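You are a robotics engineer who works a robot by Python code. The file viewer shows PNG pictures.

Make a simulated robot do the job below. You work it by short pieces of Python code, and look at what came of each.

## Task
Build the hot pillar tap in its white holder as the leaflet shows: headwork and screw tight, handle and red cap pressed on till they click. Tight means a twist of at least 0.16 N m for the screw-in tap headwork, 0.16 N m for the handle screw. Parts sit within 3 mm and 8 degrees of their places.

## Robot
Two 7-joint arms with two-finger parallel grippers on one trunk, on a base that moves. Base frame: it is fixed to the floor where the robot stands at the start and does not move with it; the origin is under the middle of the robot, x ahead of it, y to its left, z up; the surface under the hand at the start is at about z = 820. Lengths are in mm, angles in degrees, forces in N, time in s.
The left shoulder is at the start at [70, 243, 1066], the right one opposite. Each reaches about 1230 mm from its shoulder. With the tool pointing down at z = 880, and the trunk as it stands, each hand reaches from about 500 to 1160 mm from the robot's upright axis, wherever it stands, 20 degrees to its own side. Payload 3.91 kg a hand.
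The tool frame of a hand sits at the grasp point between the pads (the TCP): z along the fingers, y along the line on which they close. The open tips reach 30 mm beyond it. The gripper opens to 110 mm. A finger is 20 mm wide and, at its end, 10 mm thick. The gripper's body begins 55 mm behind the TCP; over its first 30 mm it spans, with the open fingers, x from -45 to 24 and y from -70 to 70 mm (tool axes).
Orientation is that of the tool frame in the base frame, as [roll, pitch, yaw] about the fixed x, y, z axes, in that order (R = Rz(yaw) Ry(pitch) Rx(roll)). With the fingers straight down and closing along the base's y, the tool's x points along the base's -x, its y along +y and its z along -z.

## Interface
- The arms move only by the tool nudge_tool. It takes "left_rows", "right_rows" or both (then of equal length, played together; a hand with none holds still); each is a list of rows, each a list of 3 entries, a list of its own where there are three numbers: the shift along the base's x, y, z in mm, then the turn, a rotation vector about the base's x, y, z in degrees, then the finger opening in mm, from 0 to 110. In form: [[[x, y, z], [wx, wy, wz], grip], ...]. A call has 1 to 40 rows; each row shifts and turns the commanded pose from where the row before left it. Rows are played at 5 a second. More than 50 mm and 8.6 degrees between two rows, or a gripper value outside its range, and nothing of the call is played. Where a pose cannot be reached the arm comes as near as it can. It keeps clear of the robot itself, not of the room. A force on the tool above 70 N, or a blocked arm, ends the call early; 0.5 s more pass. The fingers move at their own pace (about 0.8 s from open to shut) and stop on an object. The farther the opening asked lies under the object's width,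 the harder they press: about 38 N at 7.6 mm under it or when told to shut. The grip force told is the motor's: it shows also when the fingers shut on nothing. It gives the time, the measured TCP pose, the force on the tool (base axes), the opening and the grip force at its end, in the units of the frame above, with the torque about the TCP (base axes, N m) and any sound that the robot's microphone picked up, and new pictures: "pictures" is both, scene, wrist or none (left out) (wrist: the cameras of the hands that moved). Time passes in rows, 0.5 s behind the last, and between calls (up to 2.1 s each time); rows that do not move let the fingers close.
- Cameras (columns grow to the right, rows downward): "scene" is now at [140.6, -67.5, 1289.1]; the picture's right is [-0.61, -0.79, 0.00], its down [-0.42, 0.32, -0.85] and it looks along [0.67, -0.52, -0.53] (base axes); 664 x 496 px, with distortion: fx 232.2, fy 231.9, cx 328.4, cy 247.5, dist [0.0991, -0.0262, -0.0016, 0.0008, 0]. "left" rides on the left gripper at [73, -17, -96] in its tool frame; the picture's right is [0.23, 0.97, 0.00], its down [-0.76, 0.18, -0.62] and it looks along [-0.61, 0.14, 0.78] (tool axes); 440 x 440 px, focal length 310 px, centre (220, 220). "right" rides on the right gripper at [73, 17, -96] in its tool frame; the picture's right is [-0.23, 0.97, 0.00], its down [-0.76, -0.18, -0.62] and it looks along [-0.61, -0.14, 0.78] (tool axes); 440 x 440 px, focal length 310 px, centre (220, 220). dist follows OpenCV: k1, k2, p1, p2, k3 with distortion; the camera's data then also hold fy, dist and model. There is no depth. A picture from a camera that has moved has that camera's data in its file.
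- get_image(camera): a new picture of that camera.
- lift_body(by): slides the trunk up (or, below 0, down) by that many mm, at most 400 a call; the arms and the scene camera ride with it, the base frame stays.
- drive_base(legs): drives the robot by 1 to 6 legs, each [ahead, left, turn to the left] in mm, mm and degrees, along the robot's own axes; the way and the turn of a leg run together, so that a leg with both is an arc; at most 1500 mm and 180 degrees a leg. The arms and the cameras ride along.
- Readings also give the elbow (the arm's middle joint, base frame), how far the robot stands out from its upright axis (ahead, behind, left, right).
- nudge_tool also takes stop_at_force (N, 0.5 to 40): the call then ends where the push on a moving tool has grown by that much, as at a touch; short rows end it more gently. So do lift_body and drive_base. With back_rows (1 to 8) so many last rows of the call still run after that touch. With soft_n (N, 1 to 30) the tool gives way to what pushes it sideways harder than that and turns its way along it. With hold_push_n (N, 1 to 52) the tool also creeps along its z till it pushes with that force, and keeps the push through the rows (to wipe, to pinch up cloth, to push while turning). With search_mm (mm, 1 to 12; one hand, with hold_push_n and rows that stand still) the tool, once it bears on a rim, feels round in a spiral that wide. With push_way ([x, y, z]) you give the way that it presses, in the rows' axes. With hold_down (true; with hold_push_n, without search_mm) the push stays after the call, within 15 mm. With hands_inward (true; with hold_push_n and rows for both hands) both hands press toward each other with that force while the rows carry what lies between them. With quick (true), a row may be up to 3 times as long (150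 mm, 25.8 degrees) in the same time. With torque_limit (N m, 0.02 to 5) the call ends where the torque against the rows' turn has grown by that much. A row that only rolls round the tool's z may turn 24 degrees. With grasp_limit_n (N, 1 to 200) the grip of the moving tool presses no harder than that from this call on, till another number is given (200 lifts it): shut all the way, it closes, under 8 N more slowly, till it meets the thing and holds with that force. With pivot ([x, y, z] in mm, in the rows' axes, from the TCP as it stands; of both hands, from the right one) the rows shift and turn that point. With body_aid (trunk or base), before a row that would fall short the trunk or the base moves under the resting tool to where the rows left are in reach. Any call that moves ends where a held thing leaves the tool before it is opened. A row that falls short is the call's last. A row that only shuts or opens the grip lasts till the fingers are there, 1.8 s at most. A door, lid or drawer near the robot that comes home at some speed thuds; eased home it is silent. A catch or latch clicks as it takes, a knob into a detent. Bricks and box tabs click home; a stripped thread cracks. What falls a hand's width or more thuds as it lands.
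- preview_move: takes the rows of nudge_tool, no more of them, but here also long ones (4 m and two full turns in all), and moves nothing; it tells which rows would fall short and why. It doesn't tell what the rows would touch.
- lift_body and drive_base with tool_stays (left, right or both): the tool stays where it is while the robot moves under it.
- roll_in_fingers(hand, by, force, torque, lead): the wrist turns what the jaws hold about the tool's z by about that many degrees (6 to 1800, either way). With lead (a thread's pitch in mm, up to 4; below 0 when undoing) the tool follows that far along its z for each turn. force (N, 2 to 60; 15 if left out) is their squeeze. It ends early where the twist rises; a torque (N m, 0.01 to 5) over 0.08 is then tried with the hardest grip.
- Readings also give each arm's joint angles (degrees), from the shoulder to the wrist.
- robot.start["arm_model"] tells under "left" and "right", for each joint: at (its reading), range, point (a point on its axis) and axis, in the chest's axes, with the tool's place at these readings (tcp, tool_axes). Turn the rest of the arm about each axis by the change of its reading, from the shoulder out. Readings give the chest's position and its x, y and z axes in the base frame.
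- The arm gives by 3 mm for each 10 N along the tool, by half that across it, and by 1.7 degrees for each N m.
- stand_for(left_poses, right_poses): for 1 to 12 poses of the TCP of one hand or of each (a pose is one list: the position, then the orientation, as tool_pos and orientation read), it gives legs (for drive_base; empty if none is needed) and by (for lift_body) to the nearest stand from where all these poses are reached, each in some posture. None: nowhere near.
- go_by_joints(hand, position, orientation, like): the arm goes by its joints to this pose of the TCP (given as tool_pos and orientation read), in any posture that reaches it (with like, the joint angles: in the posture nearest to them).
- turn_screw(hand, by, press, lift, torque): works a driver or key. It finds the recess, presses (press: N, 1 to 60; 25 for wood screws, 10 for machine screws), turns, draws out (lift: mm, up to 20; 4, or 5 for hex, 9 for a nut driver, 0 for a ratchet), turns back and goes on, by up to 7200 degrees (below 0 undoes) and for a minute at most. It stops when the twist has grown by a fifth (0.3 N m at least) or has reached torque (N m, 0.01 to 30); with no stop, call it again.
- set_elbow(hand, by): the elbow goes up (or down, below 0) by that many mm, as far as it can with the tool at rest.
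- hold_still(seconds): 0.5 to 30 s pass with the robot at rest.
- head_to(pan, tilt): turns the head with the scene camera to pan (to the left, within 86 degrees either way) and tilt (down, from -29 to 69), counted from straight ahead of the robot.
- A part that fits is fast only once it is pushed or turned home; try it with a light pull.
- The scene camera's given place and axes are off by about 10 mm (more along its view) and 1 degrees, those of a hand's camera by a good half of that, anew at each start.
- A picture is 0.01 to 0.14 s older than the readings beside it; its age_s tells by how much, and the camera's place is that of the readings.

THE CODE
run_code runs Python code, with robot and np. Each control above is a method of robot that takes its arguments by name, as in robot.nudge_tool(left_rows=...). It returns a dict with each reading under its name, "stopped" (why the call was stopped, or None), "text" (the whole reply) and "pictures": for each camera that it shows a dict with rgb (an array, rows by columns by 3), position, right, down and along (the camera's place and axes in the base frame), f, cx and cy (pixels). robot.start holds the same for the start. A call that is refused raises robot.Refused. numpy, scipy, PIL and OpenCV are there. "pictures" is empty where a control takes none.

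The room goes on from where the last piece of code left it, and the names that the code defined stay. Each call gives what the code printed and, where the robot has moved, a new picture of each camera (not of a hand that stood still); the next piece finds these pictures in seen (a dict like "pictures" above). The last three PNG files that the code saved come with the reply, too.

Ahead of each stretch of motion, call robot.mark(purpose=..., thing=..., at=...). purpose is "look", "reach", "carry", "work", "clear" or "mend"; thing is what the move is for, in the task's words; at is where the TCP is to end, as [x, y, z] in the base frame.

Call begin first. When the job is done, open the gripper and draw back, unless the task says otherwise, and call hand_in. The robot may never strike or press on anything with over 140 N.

Request:
begin()

```text
The code runs in /workdir/runs/start0.
clock: 0.0
left_tool_pos: [687.4, -60.5, 1190.4]
left_orientation: [179.9, -0.1, -179.9]
left_wrist_force: [0.1, 0.4, 0.0]
left_wrist_torque: [-0.02, -0.02, -0.03]
left_opening: 109.8
left_grip_force: 0.1
left_joint angles: [99.2, 18.7, -65.9, 96.5, -77.5, 115.2, -97.5]
left_elbow: [586.5, 384.3, 1161.3]
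right_tool_pos: [497.0, -548.1, 1165.9]
right_orientation: [180.0, -0.2, -179.9]
right_wrist_force: [-0.1, 0.7, 0.2]
right_wrist_torque: [0.03, -0.02, 0.01]
right_opening: 109.8
right_grip_force: 0.0
right_joint angles: [19.3, 117.9, -1.7, 118.8, 122.0, -92.8, 24.4]
right_elbow: [21.1, -722.1, 1317.4]
trunk travel left (down, up): [-511.0, 429.0]
robot x, y, heading: [-3.2, 0.1, 0.0]
stands out: [738.0, 270.0, 467.0, 823.0]
chest position: [8.1, -4.3, 1065.1]
chest axes: [[1.0, 0.0, -0.0073], [0.0, 1.0, 0.0037], [0.0073, -0.0037, 1.0]]
head pan, tilt: [-37.7, 31.8]
at 0 s; pictures: scene, right, left
```

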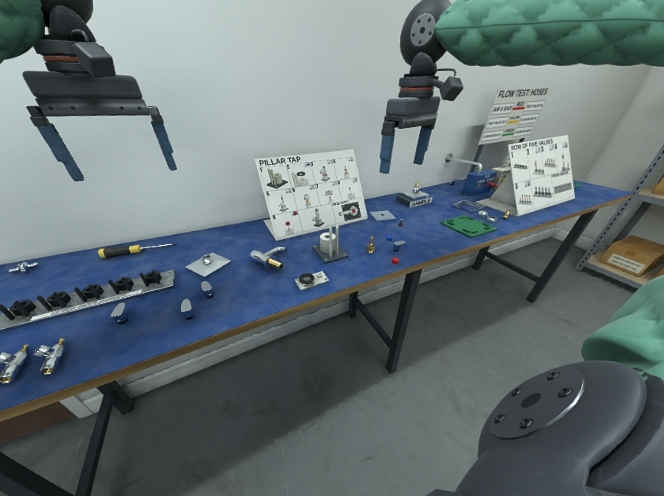

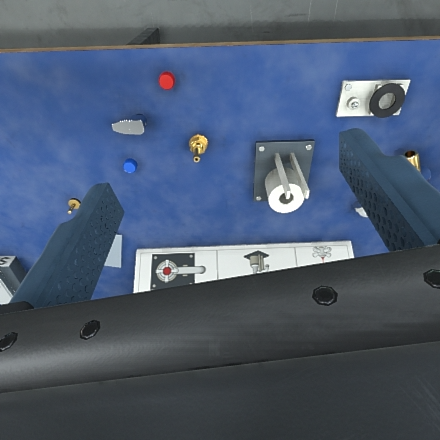

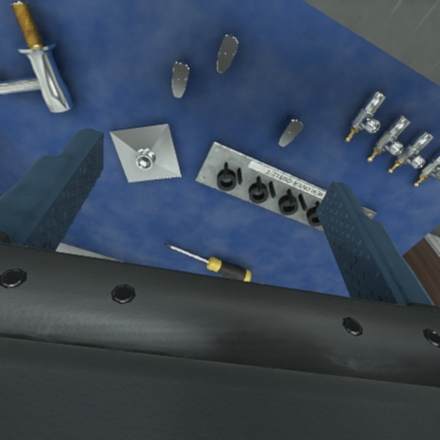

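```python
import cv2, json
from PIL import Image
S=robot.start
print(S.keys())
for k,v in S['pictures'].items():
    print(k,{a:b for a,b in v.items() if a!='rgb'}, v['rgb'].shape)
print(S['arm_model'])
def crop(p,x0,y0,x1,y1,s,name):
    im=p['rgb'][y0:y1,x0:x1]
    im=cv2.resize(im,None,fx=s,fy=s,interpolation=cv2.INTER_CUBIC)
    Image.fromarray(im).save(name)
crop(S['pictures']['scene'],240,140,440,300,5,'a.png')
crop(S['pictures']['right'],0,0,440,320,3,'b.png')
crop(S['pictures']['left'],0,0,440,320,3,'c.png')
```

```text
dict_keys(['stopped', 'text', 'clock', 'left_tool_pos', 'left_orientation', 'left_wrist_force', 'left_wrist_torque', 'left_opening', 'left_grip_force', 'left_joint angles', 'left_elbow', 'right_tool_pos', 'right_orientation', 'right_wrist_force', 'right_wrist_torque', 'right_opening', 'right_grip_force', 'right_joint angles', 'right_elbow', 'trunk travel left (down, up)', 'robot x, y, heading', 'stands out', 'chest position', 'chest axes', 'head pan, tilt', 'pictures', 'arm_model'])
scene {'position': array([ 140.6,  -67.5, 1289.1]), 'right': array([-0.6111, -0.7916,  0.0015]), 'down': array([-0.4229,  0.3248, -0.8459]), 'along': array([ 0.6691, -0.5176, -0.5333]), 'f': 232.2, 'cx': 328.4, 'cy': 247.5, 'fy': 231.9, 'dist': array([ 0.0991, -0.0262, -0.0016,  0.0008,  0.    ]), 'model': 'radial', 'age_s': 0.022} (496, 664, 3)
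right {'position': array([ 424.5, -530.7, 1262.2]), 'right': array([ 2.275e-01,  9.738e-01, -1.000e-04]), 'down': array([ 0.7619, -0.1779,  0.6228]), 'along': array([ 0.6064, -0.1418, -0.7824]), 'f': 310.0, 'cx': 220.0, 'cy': 220.0, 'age_s': 0.035} (440, 440, 3)
left {'position': array([ 613.8,  -78. , 1285. ]), 'right': array([-0.2268,  0.974 ,  0.0023]), 'down': array([0.7624, 0.176 , 0.6227]), 'along': array([ 0.6062,  0.143 , -0.7824]), 'f': 310.0, 'cx': 220.0, 'cy': 220.0, 'age_s': 0.05} (440, 440, 3)
{'left': {'at': [99.17, 18.67, -65.94, 96.54, -77.52, 115.21, -97.49], 'range': [[-66.0, 170.0], [-23.0, 147.0], [-147.0, 147.0], [2.0, 144.0], [-164.0, 164.0], [-115.0, 115.0], [-172.0, 172.0]], 'point': [[62.2, 159.8, 0.6], [62.2, 246.5, 0.3], [213.7, 298.5, 25.7], [575.5, 387.8, 101.8], [628.9, 253.1, 178.7], [667.0, -50.4, 325.7], [667.8, -50.8, 270.7]], 'axis': [[0.0, -1.0, 0.0037], [-0.1665, 0.0037, 0.986], [-0.9342, -0.3206, -0.1566], [0.2807, -0.3896, -0.8772], [-0.1124, 0.8943, -0.4332], [0.9913, 0.1308, 0.0129], [-0.0138, 0.0062, 0.9999]], 'slides': [False, False, False, False, False, False, False], 'tcp': [669.7, -51.6, 135.8], 'tool_axes': [[-0.9999, -0.0004, -0.0138], [-0.0003, 1.0, -0.0062], [0.0138, -0.0062, -0.9999]]}, 'right': {'at': [19.26, 117.93, -1.74, 118.79, 122.05, -92.82, 24.43], 'range': [[-66.0, 170.0], [-23.0, 147.0], [-147.0, 147.0], [2.0, 144.0], [-164.0, 164.0], [-115.0, 115.0], [-172.0, 172.0]], 'point': [[62.2, -151.9, 1.8], [62.2, -238.5, 2.1], [36.5, -381.6, 74.2], [12.1, -715.9, 254.0], [169.1, -678.8, 283.4], [477.6, -538.5, 303.4], [478.3, -538.9, 248.4]], 'axis': [[0.0, -1.0, 0.0037], [-0.9416, -0.0012, -0.3369], [-0.1578, -0.8818, 0.4444], [-0.2688, 0.4714, 0.84], [0.9087, 0.4133, 0.0589], [0.4133, -0.9105, 0.0115], [0.0137, -0.0064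, -0.9999]], 'slides': [False, False, False, False, False, False, False], 'tcp': [480.2, -539.8, 113.4], 'tool_axes': [[-0.9999, 0.0001, -0.0137], [0.0002, 1.0, -0.0064], [0.0137, -0.0064, -0.9999]]}}
at 0 s; pictures: a.png, b.png, c.png
```

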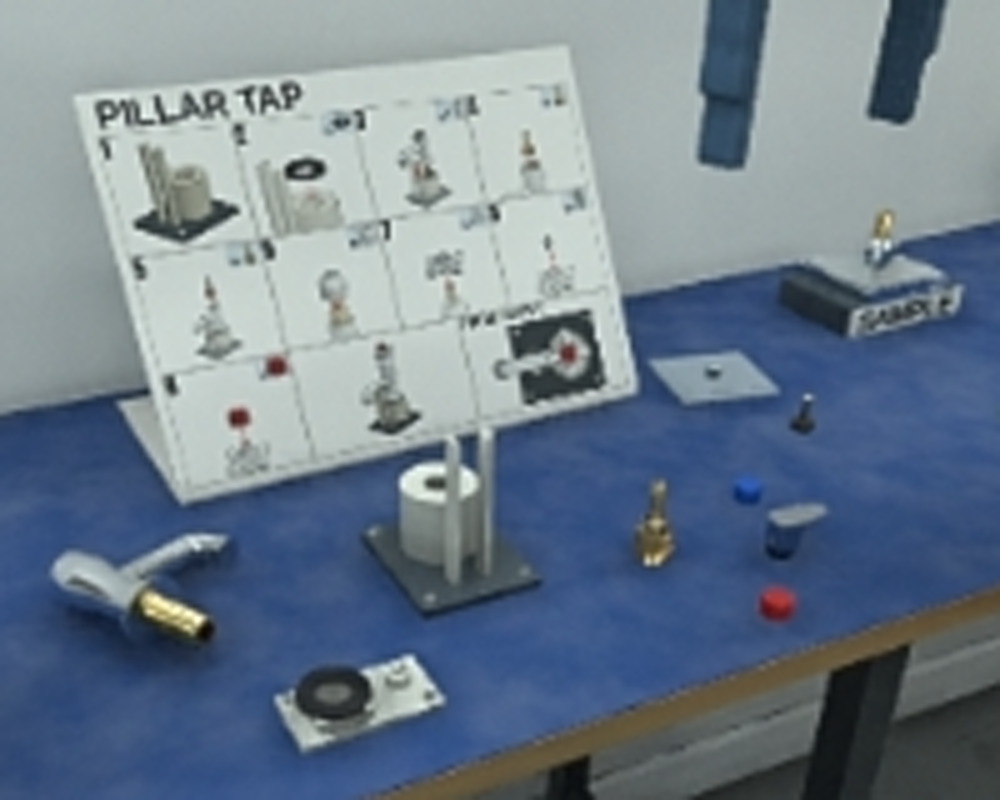

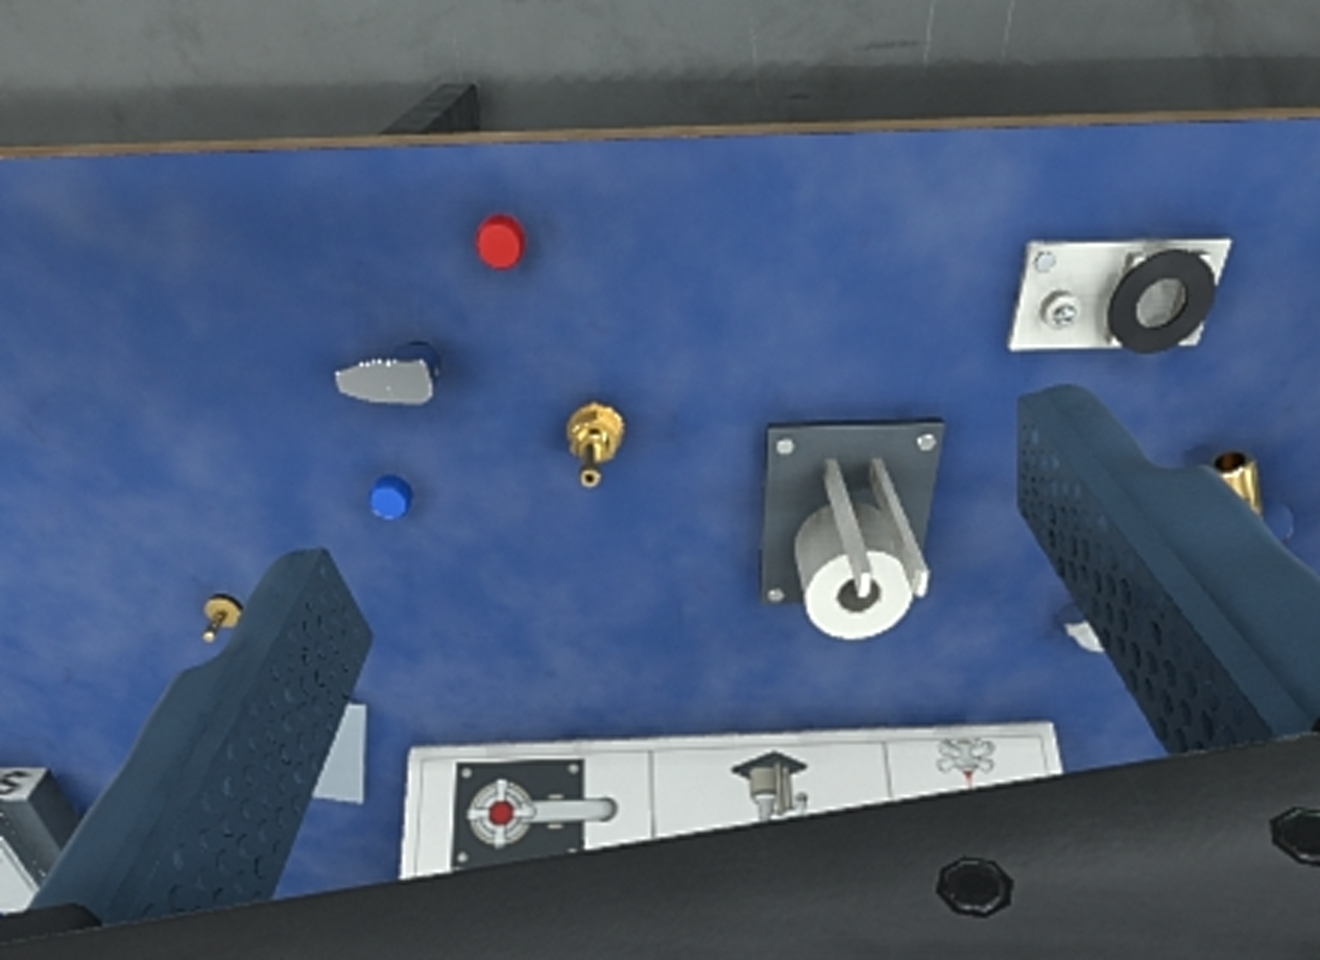

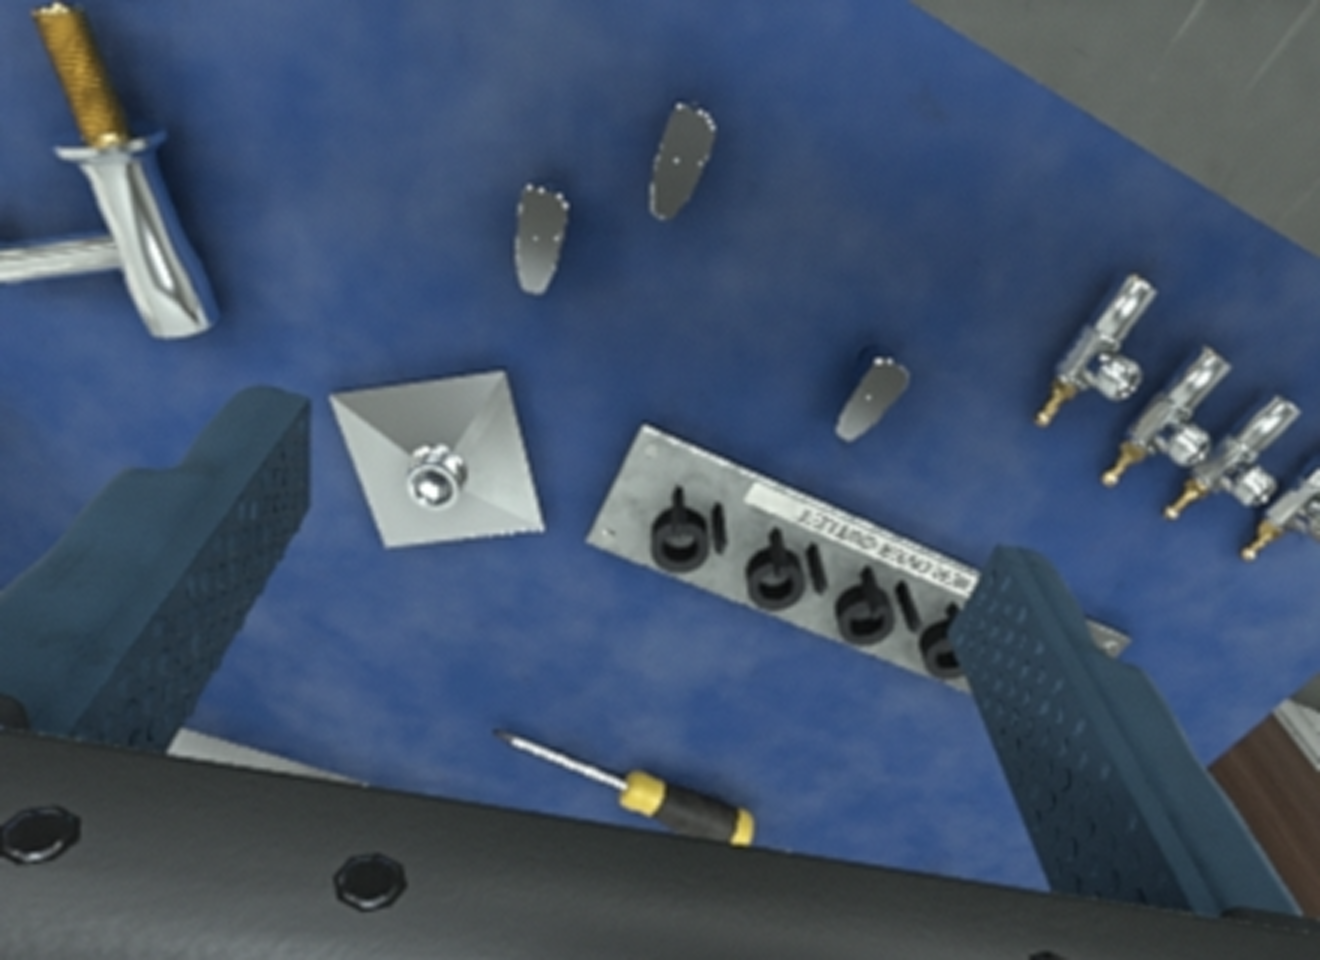

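```python
from scipy.spatial.transform import Rotation as Rot
np.set_printoptions(precision=1,suppress=True,linewidth=160)
def ray(p,u,v):
    if 'dist' in p:
        K=np.array([[p['f'],0,p['cx']],[0,p.get('fy',p['f']),p['cy']],[0,0,1]])
        x,y=cv2.undistortPointsIter(np.array([[[u,v]]],float),K,np.array(p['dist'],float),None,None,(3,100,1e-9))[0,0]
    else:
        x,y=(u-p['cx'])/p['f'],(v-p['cy'])/p['f']
    d=np.array(p['along'])+x*np.array(p['right'])+y*np.array(p['down'])
    return np.array(p['position'],float),d/np.linalg.norm(d)
def onz(p,u,v,z=820):
    o,d=ray(p,u,v); return o+d*(z-o[2])/d[2]
def proj(p,P):
    q=np.array(P,float)-p['position']
    x,y,z=q@p['right'],q@p['down'],q@p['along']
    x/=z;y/=z
    if 'dist' in p:
        k1,k2,p1,p2,k3=p['dist'];r=x*x+y*y
        c=1+k1*r+k2*r*r+k3*r**3
        x,y=x*c+2*p1*x*y+p2*(r+2*x*x), y*c+p1*(r+2*y*y)+2*p2*x*y
    return np.array([p['cx']+p['f']*x,p['cy']+p.get('fy',p['f'])*y])
def tri(*obs):
    A=np.zeros((3,3));b=np.zeros(3);rs=[]
    for p,u,v in obs:
        o,d=ray(p,u,v);M=np.eye(3)-np.outer(d,d);A+=M;b+=M@o;rs.append((o,M))
    P=np.linalg.solve(A,b)
    return P,[round(float(np.linalg.norm(M@(P-o))),1) for o,M in rs]
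def avg(cam,n=8):
    ims=[]
    for i in range(n):
        r=robot.get_image(camera=cam)
        p=r['pictures'][cam]; ims.append(p['rgb'].astype(float))
    p=dict(p);p['rgb']=np.clip(np.mean(ims,0)+.5,0,255).astype(np.uint8);return p
r=robot.get_image(camera='scene');print(r['text'],r.keys())
s0=avg('scene',12);r0=avg('right',8);l0=avg('left',8)
print(robot.get_image(camera='scene')['text'])
crop(s0,250,145,375,245,10,'a.png')
crop(s0,0,220,250,400,5,'b.png')
crop(s0,360,120,600,260,5,'c.png')
```

```text
taken dict_keys(['stopped', 'text', 'taken', 'pictures'])
taken
at 0 s; pictures: a.png, b.png, c.png
```

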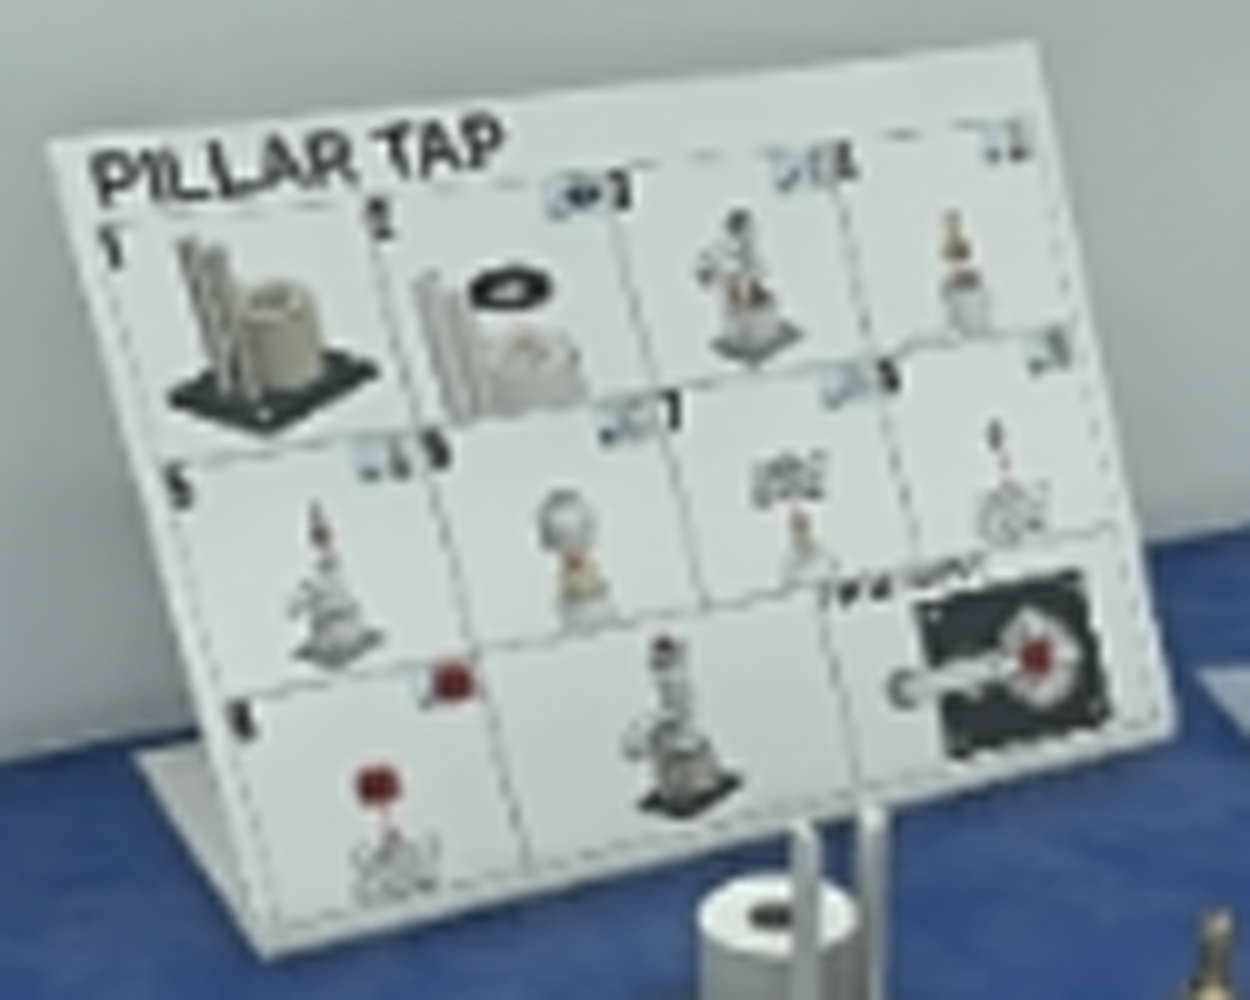

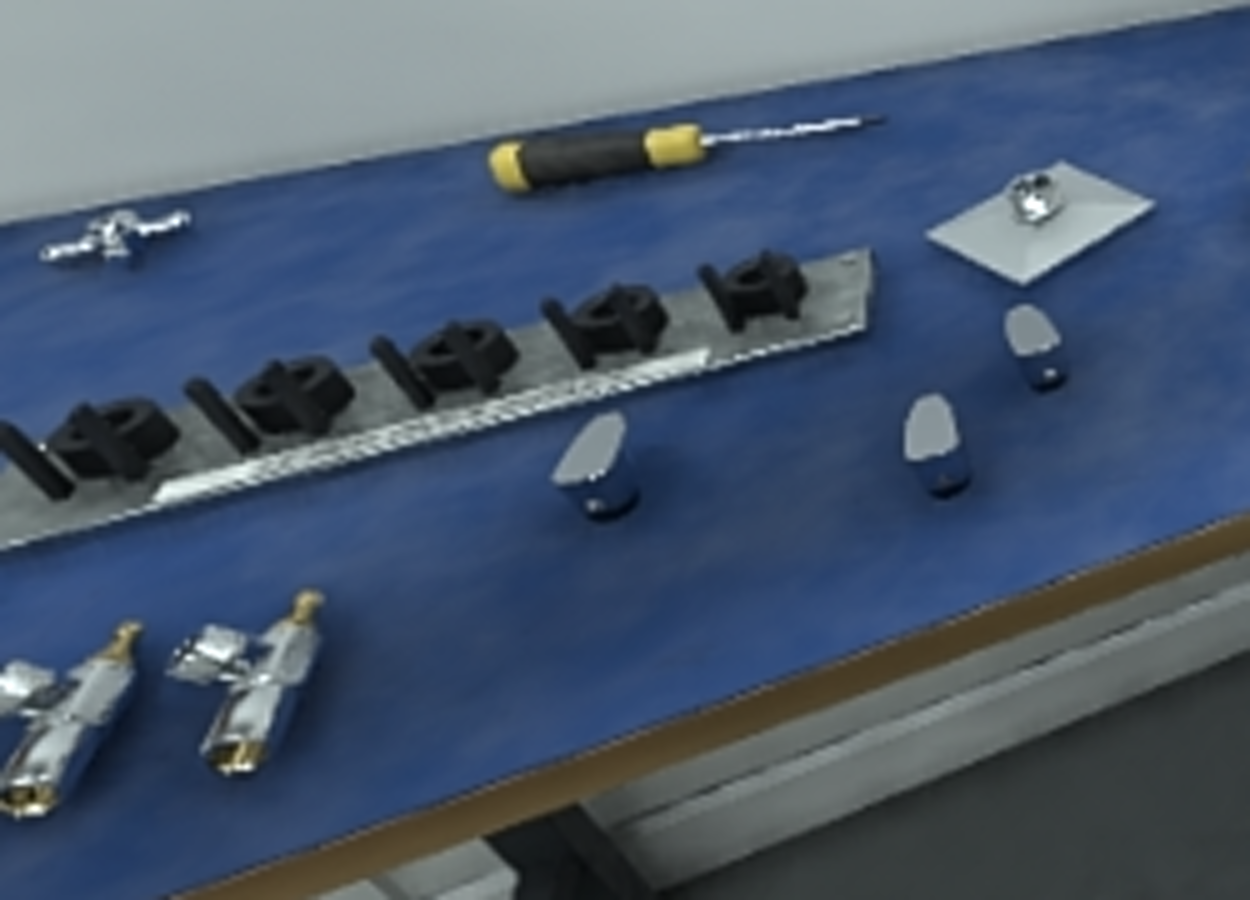

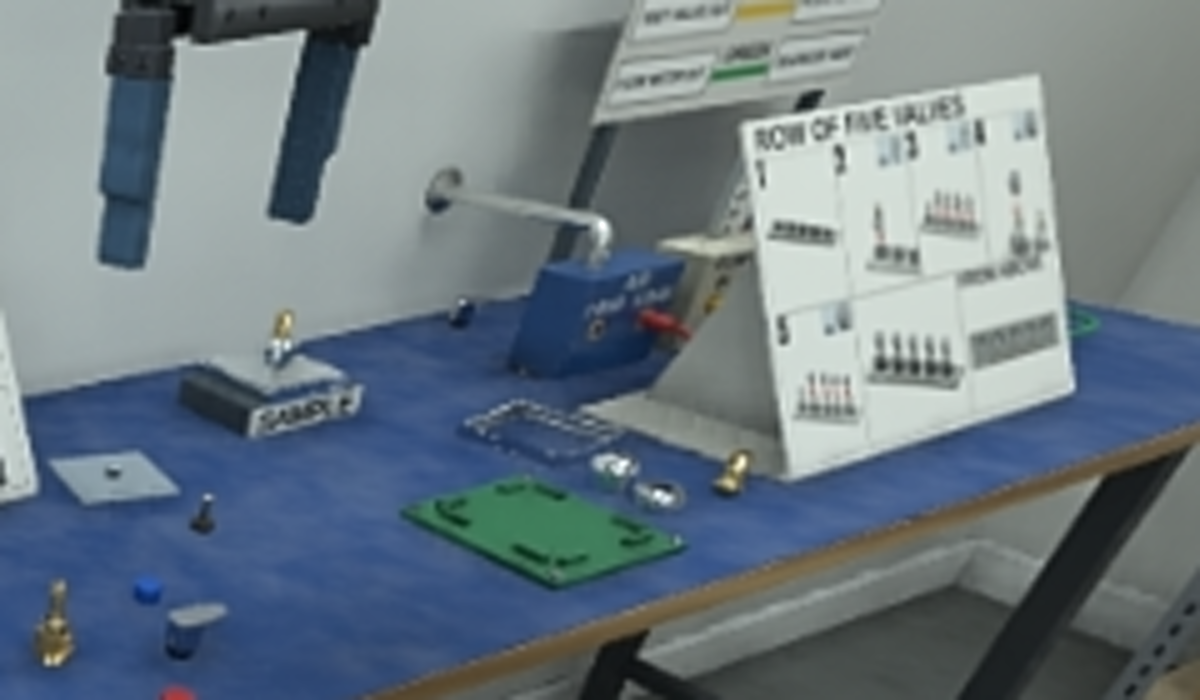

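```python
pts=dict(holder_base=(330,252),holder_top=(327.5,236.5),washer=(306.5,278.5),screw=(319.5,275),body_top=(254,254),body_tail=(281,266),spout=(284,249),head=(371,250),jumper=(400.5,225),red=(395.5,261.5),blue=(389.5,238.5),shroud=(452,184),handle=(23.5,269),drv_end=(98,254),drv_tip=(177,244),leaf_bl=(276.5,241),leaf_br=(367.5,218.5),edge1=(35,400),edge2=(440,258),back1=(0,265),back2=(250,221),back3=(450,181),sample=(414,204),pyr=(208,266))
for k,(u,v) in pts.items(): print(k,onz(s0,u,v))
print('right cam')
rp=dict(red=(167,81),blue=(130,166),head=(199,142),jumper=(74,203),edge1=(0,51),edge2=(439,39),screw=(354,104),washer=(387,100),hold=(286,199))
for k,(u,v) in rp.items(): print(k,onz(r0,u,v))
print(tri((s0,395.5,260),(r0,166.5,82)),'red top')
print(tri((s0,389.5,237),(r0,130,167)),'blue top')
print(tri((s0,327.3,236.6),(r0,286,198.7)),'holder top')
print(tri((s0,306.5,278.3),(r0,387.3,100.3)),'washer')
print(tri((s0,319.5,274.5),(r0,354.5,104.5)),'screw')
print(tri((s0,371.6,236.5),(r0,196.7,159.3)),'head top')
print(tri((s0,330.3,227.5),(r0,288,195.5)),'post')
print(tri((s0,337.3,225.8),(r0,288,195.5)),'post')
print(tri((s0,330.3,227.5),(r0,307,194.5)),'post')
print('left cam')
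for k,(u,v) in dict(tail=(19,3),top=(61,110),tip=(165,244),dend=(250,276),pyr=(146,155),e1=(305,0),e2=(439,86)).items(): print(k,onz(l0,u,v,835))
```

```text
holder_base [ 701.  -508.5  820. ]
holder_top [ 798.3 -571.5  820. ]
washer [ 627.  -357.6  820. ]
screw [ 616.2 -399.8  820. ]
body_top [ 857.1 -283.9  820. ]
body_tail [ 733.7 -325.8  820. ]
spout [ 821.8 -384.8  820. ]
head [ 618.9 -637.5  820. ]
jumper [ 682.6 -889.7  820. ]
red [ 517.3 -650.1  820. ]
blue [ 633.5 -758.2  820. ]
shroud [  849.2 -1605.8   820. ]
handle [1196.5  293.   820. ]
drv_end [1172.2  125.4  820. ]
drv_tip [1092.8  -88.   820. ]
leaf_bl [ 891.8 -389.8  820. ]
leaf_br [ 819.6 -824.7  820. ]
edge1 [643.1 200.5 820. ]
edge2 [ 438.9 -787.5  820. ]
back1 [1268.1  352.4  820. ]
back2 [1125.8 -377.8  820. ]
back3 [  890.8 -1656.7   820. ]
sample [  794.6 -1143.2   820. ]
pyr [ 879.6 -138.5  820. ]
right cam
red [ 518.6 -625.9  820. ]
blue [ 626.8 -726.   820. ]
head [ 612.5 -607.5  820. ]
jumper [ 672.3 -850.6  820. ]
edge1 [ 436.2 -820.8  820. ]
edge2 [ 548.8 -279.9  820. ]
screw [ 607.2 -380.2  820. ]
washer [ 612.  -335.6  820. ]
hold [ 748.  -489.1  820. ]
(array([ 509.1, -624.7,  844. ]), [6.1, 6.1]) red top
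(array([ 607.5, -712.6,  856.2]), [4.6, 4.6]) blue top
(array([ 697.8, -495. ,  890.1]), [1.4, 1.4]) holder top
(array([ 603.8, -344.5,  842.2]), [0.7, 0.7]) washer
(array([ 598.9, -386.9,  840.1]), [0.9, 0.9]) screw
(array([ 598.4, -604. ,  899.7]), [2.6, 2.6]) head top
(array([ 669.6, -492.6,  933. ]), [8.3, 8.3]) post
(array([ 649.2, -497.9,  950.7]), [1.3, 1.3]) post
(array([ 655. , -474.8,  948.9]), [2.0, 2.0]) post
left cam
tail [ 694.8 -303.7  835. ]
top [ 816.3 -265.7  835. ]
tip [1046.   -87.9  835. ]
dend [1098.9  102.8  835. ]
pyr [ 860.3 -140.3  835. ]
e1 [614.9  26.9 835. ]
e2 [663.7 245.6 835. ]
at 0 s; pictures: none, as the robot has not moved
```

```python
robot.mark(purpose='look',thing='tap parts on the bench',at=[687,-60,1190])
r=robot.head_to(pan=3,tilt=30)
s1=avg('scene',12)
print({a:b for a,b in s1.items() if a!='rgb'})
crop(s1,0,150,332,400,4,'a.png')
crop(s1,420,120,664,340,6,'b.png')
```

```text
{'position': array([ 162.9,    0.6, 1292.4]), 'right': array([ 0.1, -1. , -0. ]), 'down': array([-0.5, -0. , -0.9]), 'along': array([ 0.9,  0. , -0.5]), 'f': 232.2, 'cx': 328.4, 'cy': 247.5, 'fy': 231.9, 'dist': array([ 0.1, -0. , -0. ,  0. ,  0. ]), 'model': 'radial', 'age_s': 0.023}
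at 1 s; pictures: scene, a.png, b.png
```

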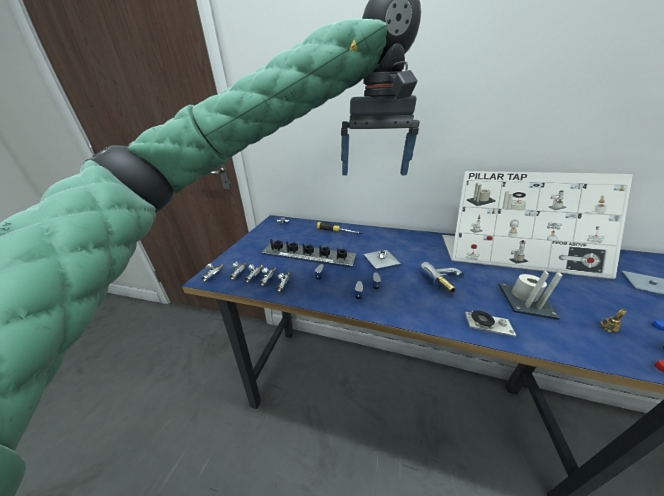

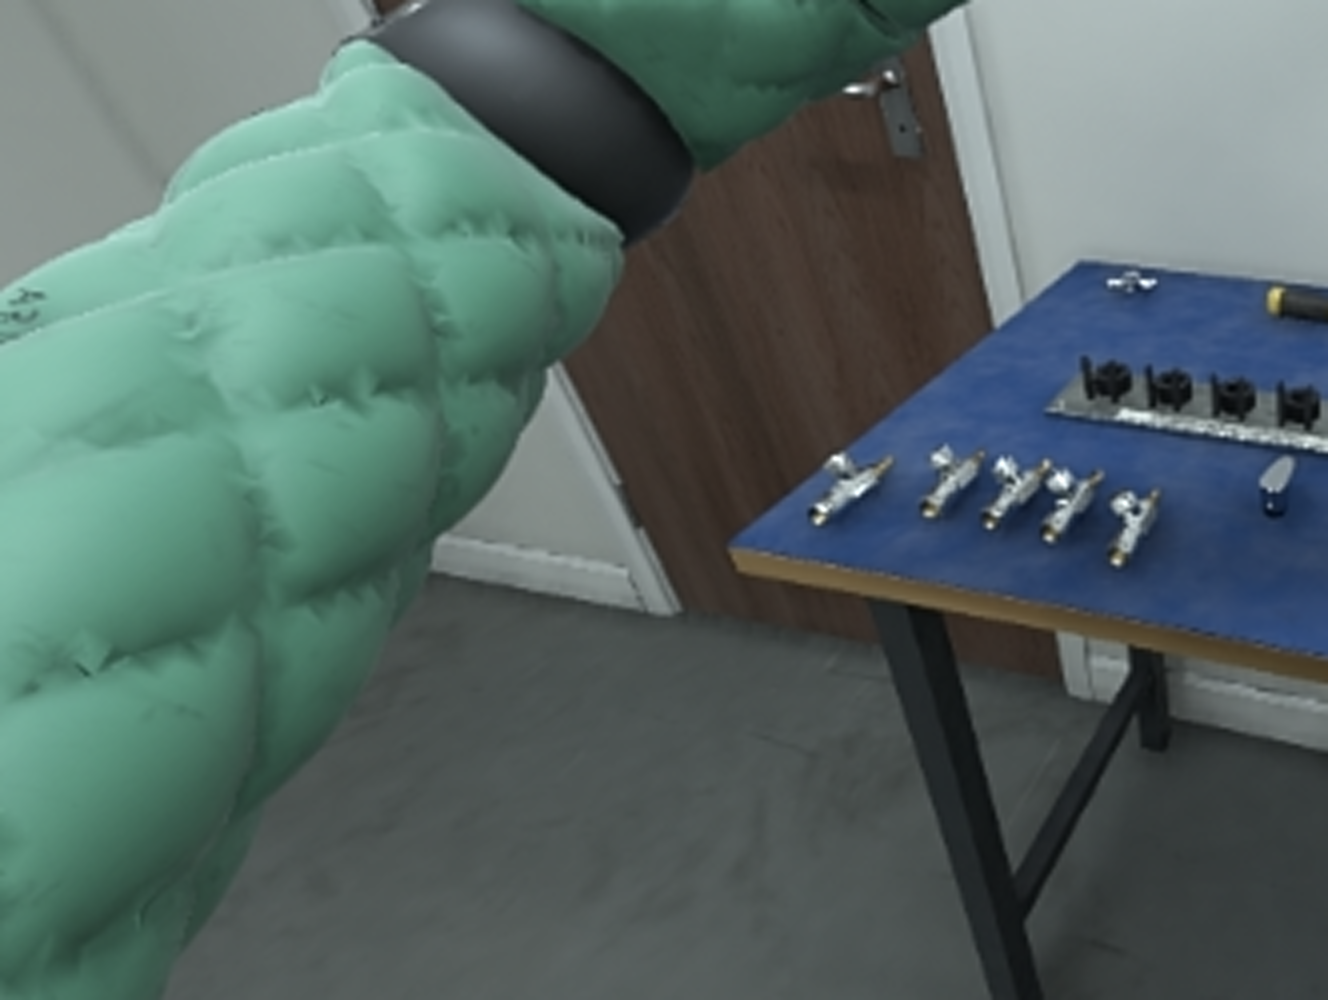

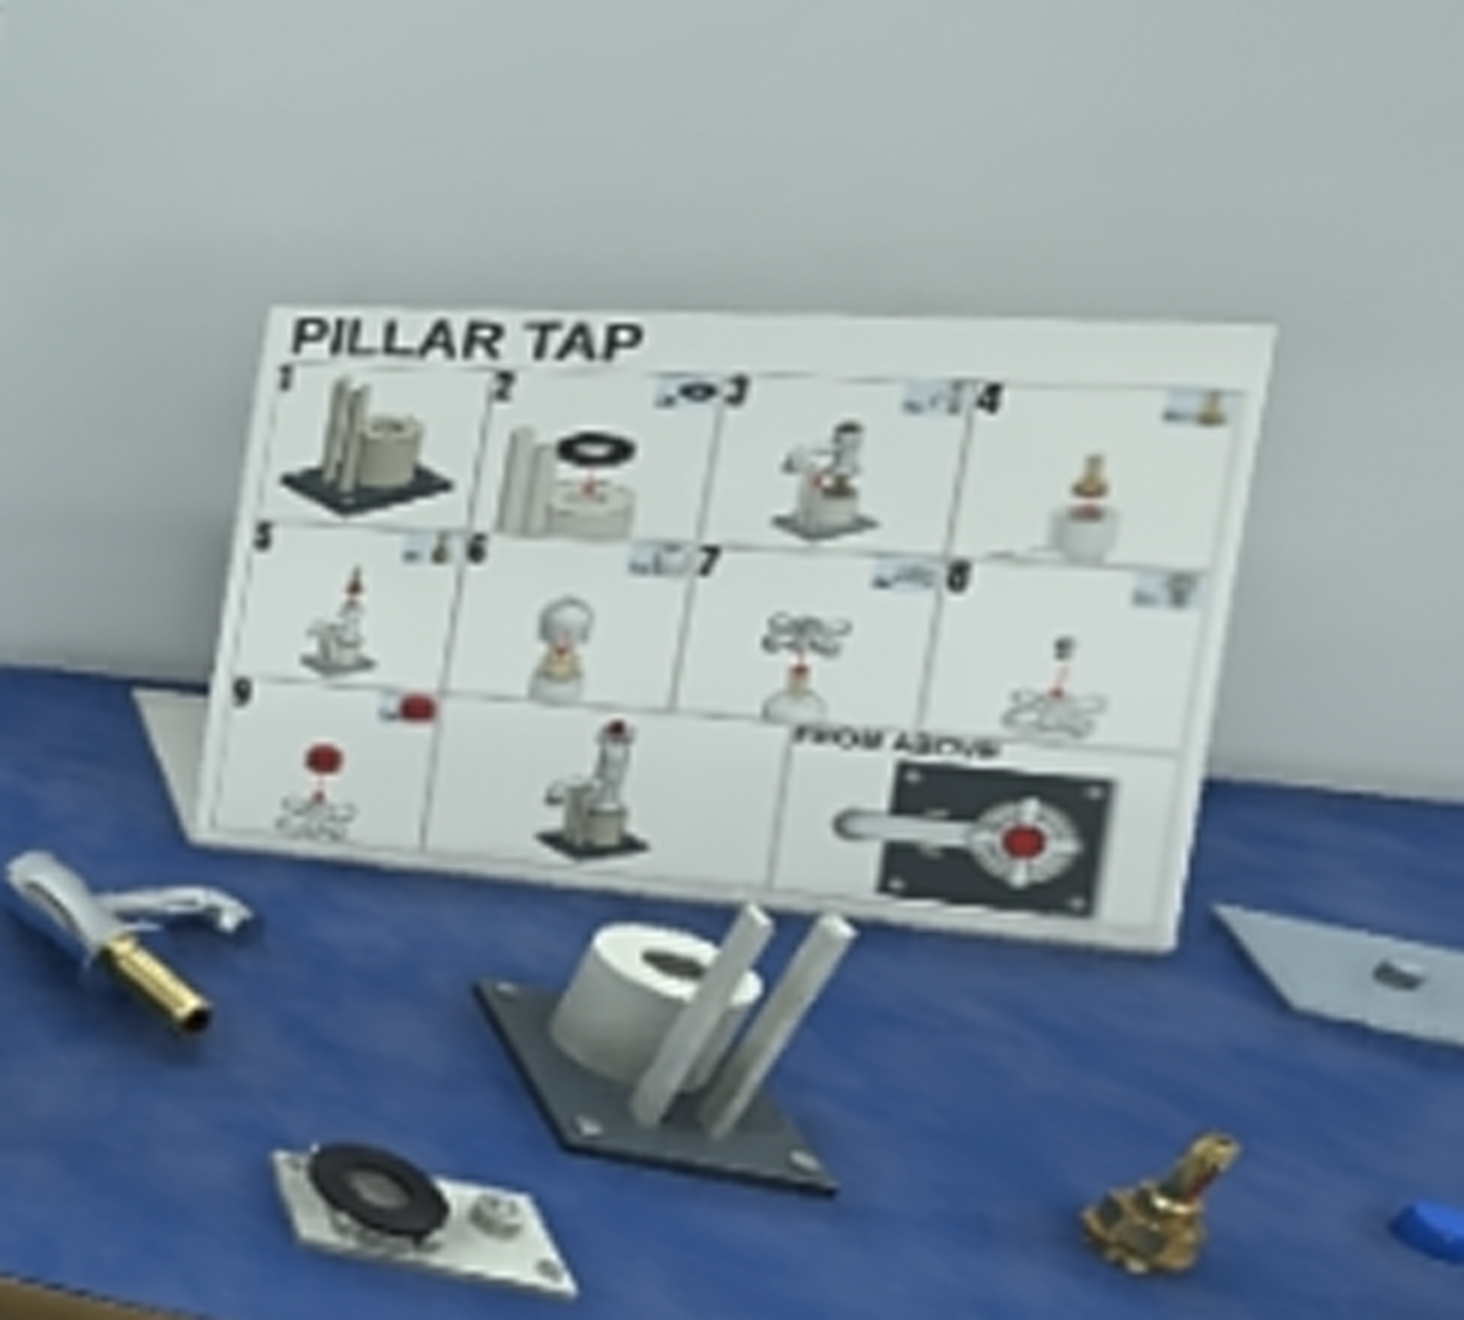

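```python
np.set_printoptions(precision=2,suppress=True,linewidth=170)
last=r
print(r['text'])
def pose(h,rd=None):
    rd=rd or last
    return np.array(rd[h+'_tool_pos'],float),Rot.from_euler('xyz',rd[h+'_orientation'],degrees=True)
def snap(cam,n=6):
    p=avg(cam,n)
    if cam!='scene':
        p['tp'],p['tR']=pose(cam);p['open']=last[cam+'_opening']
    p['cam']=cam
    return p
for p,h in((r0,'right'),(l0,'left')):
    p['tp'],p['tR']=pose(h,S);p['open']=S[h+'_opening'];p['cam']=h
s0['cam']=s1['cam']='scene'
def view(p,x0,y0,x1,y1,s,name,pts=(),curves=(),gamma=1,grid=True):
    im=p['rgb'][y0:y1,x0:x1]
    if gamma!=1: im=(255*(im/255.)**gamma).astype(np.uint8)
    im=cv2.resize(im,None,fx=s,fy=s,interpolation=cv2.INTER_CUBIC).copy()
    T=lambda q:(int(round((q[0]-x0+.5)*s-.5)),int(round((q[1]-y0+.5)*s-.5)))
    if grid:
        st=10 if s>=5 else 20
        for x in range(-(-x0//st)*st,x1,st):
            a=T((x,y0))[0];cv2.line(im,(a,0),(a,8),(255,255,0),1);cv2.putText(im,str(x),(a-12,20),0,.4,(255,255,0),1)
        for y in range(-(-y0//st)*st,y1,st):
            a=T((x0,y))[1];cv2.line(im,(0,a),(8,a),(255,255,0),1);cv2.putText(im,str(y),(10,a+4),0,.4,(255,255,0),1)
    for q in pts: cv2.drawMarker(im,T(q),(255,0,255),cv2.MARKER_CROSS,9,1)
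    for c in curves:
        for q in c: cv2.circle(im,T(q),1,(0,255,0),-1)
    Image.fromarray(im).save(name)
def fing(p):
    out=[]
    for sy in(-1,1):
        y=sy*p['open']/2
        c=[[x,y,z] for x in(-10,10) for z in np.arange(-30,31,3)]+[[x,y,30] for x in np.arange(-10,11,2.5)]+[[10,y+sy*t,30] for t in (2.5,5,7.5,10)]
        out.append([proj(p,p['tp']+p['tR'].apply(q)) for q in c])
    return out
view(r0,0,110,440,310,3,'a.png',curves=fing(r0),gamma=.7)
view(l0,0,110,440,310,3,'b.png',curves=fing(l0),gamma=.7)
for p in (r0,l0): print(p['tR'].inv().apply(p['position']-p['tp']),[p['tR'].inv().apply(p[k]).round(4).tolist() for k in('right','down','along')])
```

```text
clock: 1.5
left_tool_pos: [687.6, -60.6, 1190.5]
left_orientation: [179.9, -0.1, -179.9]
left_wrist_force: [-0.2, -0.4, -0.5]
left_wrist_torque: [-0.02, 0.0, 0.01]
left_opening: 109.8
left_grip_force: 0.0
left_joint angles: [99.2, 18.6, -66.0, 96.5, -77.5, 115.3, -97.5]
left_elbow: [586.5, 384.3, 1161.3]
right_tool_pos: [497.0, -548.1, 1165.9]
right_orientation: [180.0, -0.2, -179.9]
right_wrist_force: [-0.1, 0.6, -0.2]
right_wrist_torque: [0.0, -0.02, 0.03]
right_opening: 109.8
right_grip_force: 0.0
right_joint angles: [19.3, 117.9, -1.7, 118.8, 122.1, -92.9, 24.4]
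right_elbow: [21.1, -722.1, 1317.4]
trunk travel left (down, up): [-511.0, 429.0]
robot x, y, heading: [-3.2, 0.1, 0.0]
stands out: [738.0, 270.0, 466.0, 823.0]
chest position: [8.1, -4.3, 1065.1]
chest axes: [[1.0, 0.0, -0.0074], [0.0, 1.0, 0.0037], [0.0074, -0.0037, 1.0]]
head pan, tilt: [3.0, 30.0]
[ 72.81  17.53 -96.05] [[-0.2292, 0.9734, -0.0007], [-0.7594, -0.1792, -0.6255], [-0.6089, -0.1429, 0.7803]]
[ 73.8  -17.21 -94.5 ] [[0.2251, 0.9744, -0.0002], [-0.7616, 0.1758, -0.6237], [-0.6078, 0.1406, 0.7816]]
at 1 s; pictures: a.png, b.png
```

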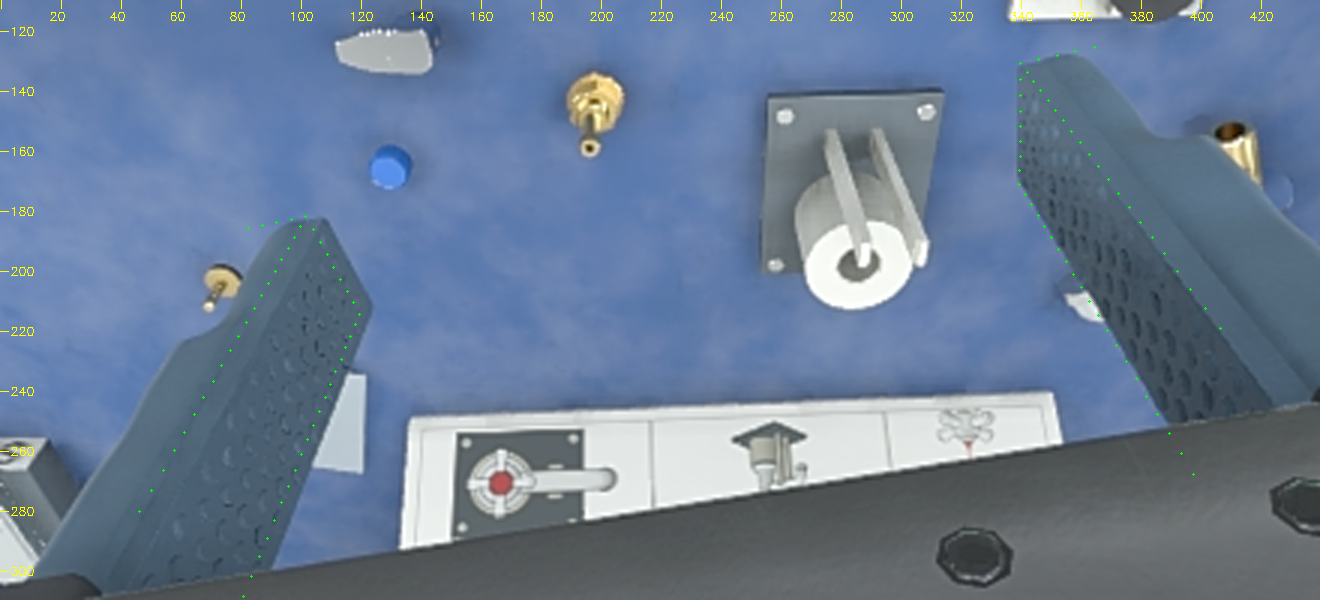

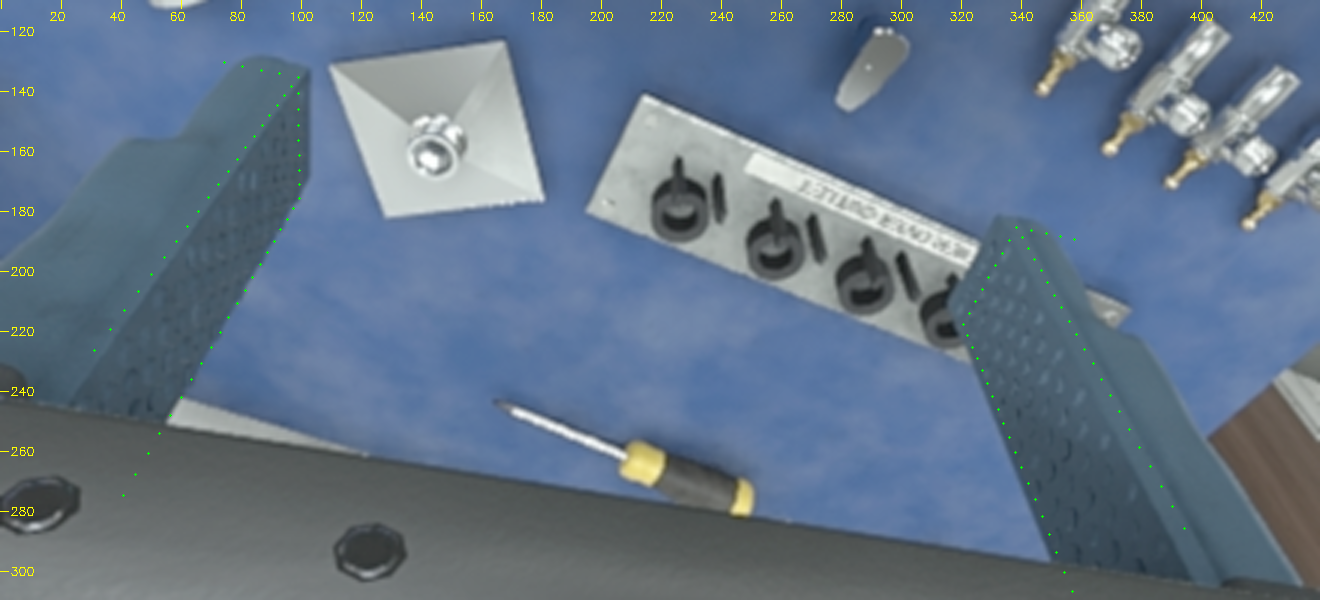

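```python
from scipy.spatial.transform import Slerp
def down(yaw): # fingers down, yaw=0 is the start orientation
    return Rot.from_euler('z',yaw,degrees=True)*Rot.from_euler('xyz',[180,0,180],degrees=True)
GR={'left':110.,'right':110.}
def path_rows(h,wps,step=35,rstep=7,n=None,start=None,ease=True):
    # wps: list of (pos,R or None,grip or None); smooth polyline
    p,R=start or pose(h); g=GR[h]
    P=[p];Rs=[R];G=[g]
    for w in wps:
        P.append(np.array(w[0],float));Rs.append(w[1] if len(w)>1 and w[1] is not None else Rs[-1]);G.append(w[2] if len(w)>2 and w[2] is not None else G[-1])
    L=[max(np.linalg.norm(P[i+1]-P[i])/step,np.degrees((Rs[i+1]*Rs[i].inv()).magnitude())/rstep,1e-3) for i in range(len(P)-1)]
    c=np.r_[0,np.cumsum(L)]
    if n is None: n=max(1,int(np.ceil(c[-1]+(1.3 if ease and c[-1]>1 else 0))))
    w=np.ones(n)
    if ease and n>=3:
        w[0]=w[-1]=.4
    s=np.r_[0,np.cumsum(w)]/w.sum()*c[-1]; s[-1]=c[-1]
    sl=Slerp(c,Rot.concatenate(Rs))(np.clip(s,0,c[-1]))
    PP=np.array([np.interp(s,c,np.array(P)[:,k]) for k in range(3)]).T
    GG=np.interp(s,c,G)
    return [[(PP[i+1]-PP[i]).tolist(),(sl[i+1]*sl[i].inv()).as_rotvec(degrees=True).tolist(),float(GG[i+1])] for i in range(n)]
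def rep(r,hs):
    for h in hs:
        print(h,'pos',r[h+'_tool_pos'],'ori',r[h+'_orientation'],'F',r[h+'_wrist_force'],'T',r[h+'_wrist_torque'],'open',r[h+'_opening'],'gf',r[h+'_grip_force'],'\n   q',r[h+'_joint angles'],'elbow',r[h+'_elbow'])
    known=('clock','left_','right_','trunk','robot x','stands','chest','head pan')
    ex=[l for l in r['text'].split('\n') if not l.startswith(known) or 'mean' in l]
    print('  t',r['clock'],'stopped',r['stopped'],ex)
def nud(L=None,R=None,**k):
    global last
    a={}
    if L is not None:a['left_rows']=L
    if R is not None:a['right_rows']=R
    r=robot.nudge_tool(**a,**k);last=r
    if L is not None:GR['left']=L[-1][2]
    if R is not None:GR['right']=R[-1][2]
    rep(r,[h for h,x in(('left',L),('right',R)) if x is not None]);return r
def run(h,rows,**k):
    return nud(**{('L' if h=='left' else 'R'):rows},**k)
def go(h,wps,step=35,rstep=7,ease=True,**k):
    return run(h,path_rows(h,wps,step,rstep,ease=ease),**k)
def prev(h,wps,step=45,rstep=8,n=None):
    rows=path_rows(h,wps,step,rstep,ease=False)
    if len(rows)>40: rows=path_rows(h,wps,n=40,ease=False)
    r=robot.preview_move(**{h+'_rows':rows});print(len(rows),'rows:',r['text']);return r
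def still(h,n=2,g=None): return [[[0,0,0],[0,0,0],GR[h] if g is None else g] for i in range(n)]
prev('right',[([595,-390,1010],down(-12)),([604,-344,870],down(-12)),([698,-495,1000],down(-12)),([698,-495,922],down(-12))])
robot.mark(purpose='reach',thing='black base washer',at=[604,-344,870])
go('right',[([595,-385,1000],down(-12))])
r1=snap('right',8)
print(r1['tR'].inv().apply(r1['position']-r1['tp']))
view(r1,0,0,440,310,3,'a.png')
```

```text
16 rows: every row is in reach
right pos [592.8, -385.0, 1002.8] ori [179.7, 0.1, 167.9] F [0.5, 0.4, -0.4] T [-0.01, -0.01, 0.02] open 109.8 gf 0.1 
   q [-17.4, 129.6, 15.9, 125.0, 119.1, -64.7, 52.2] elbow [209.8, -653.4, 1394.1]
  t 4.3 stopped None ["right joints allow a turn about the tool's z of: [130.0, -230.0]"]
[ 72.99  18.77 -95.13]
at 4 s; pictures: scene, right, a.png
```

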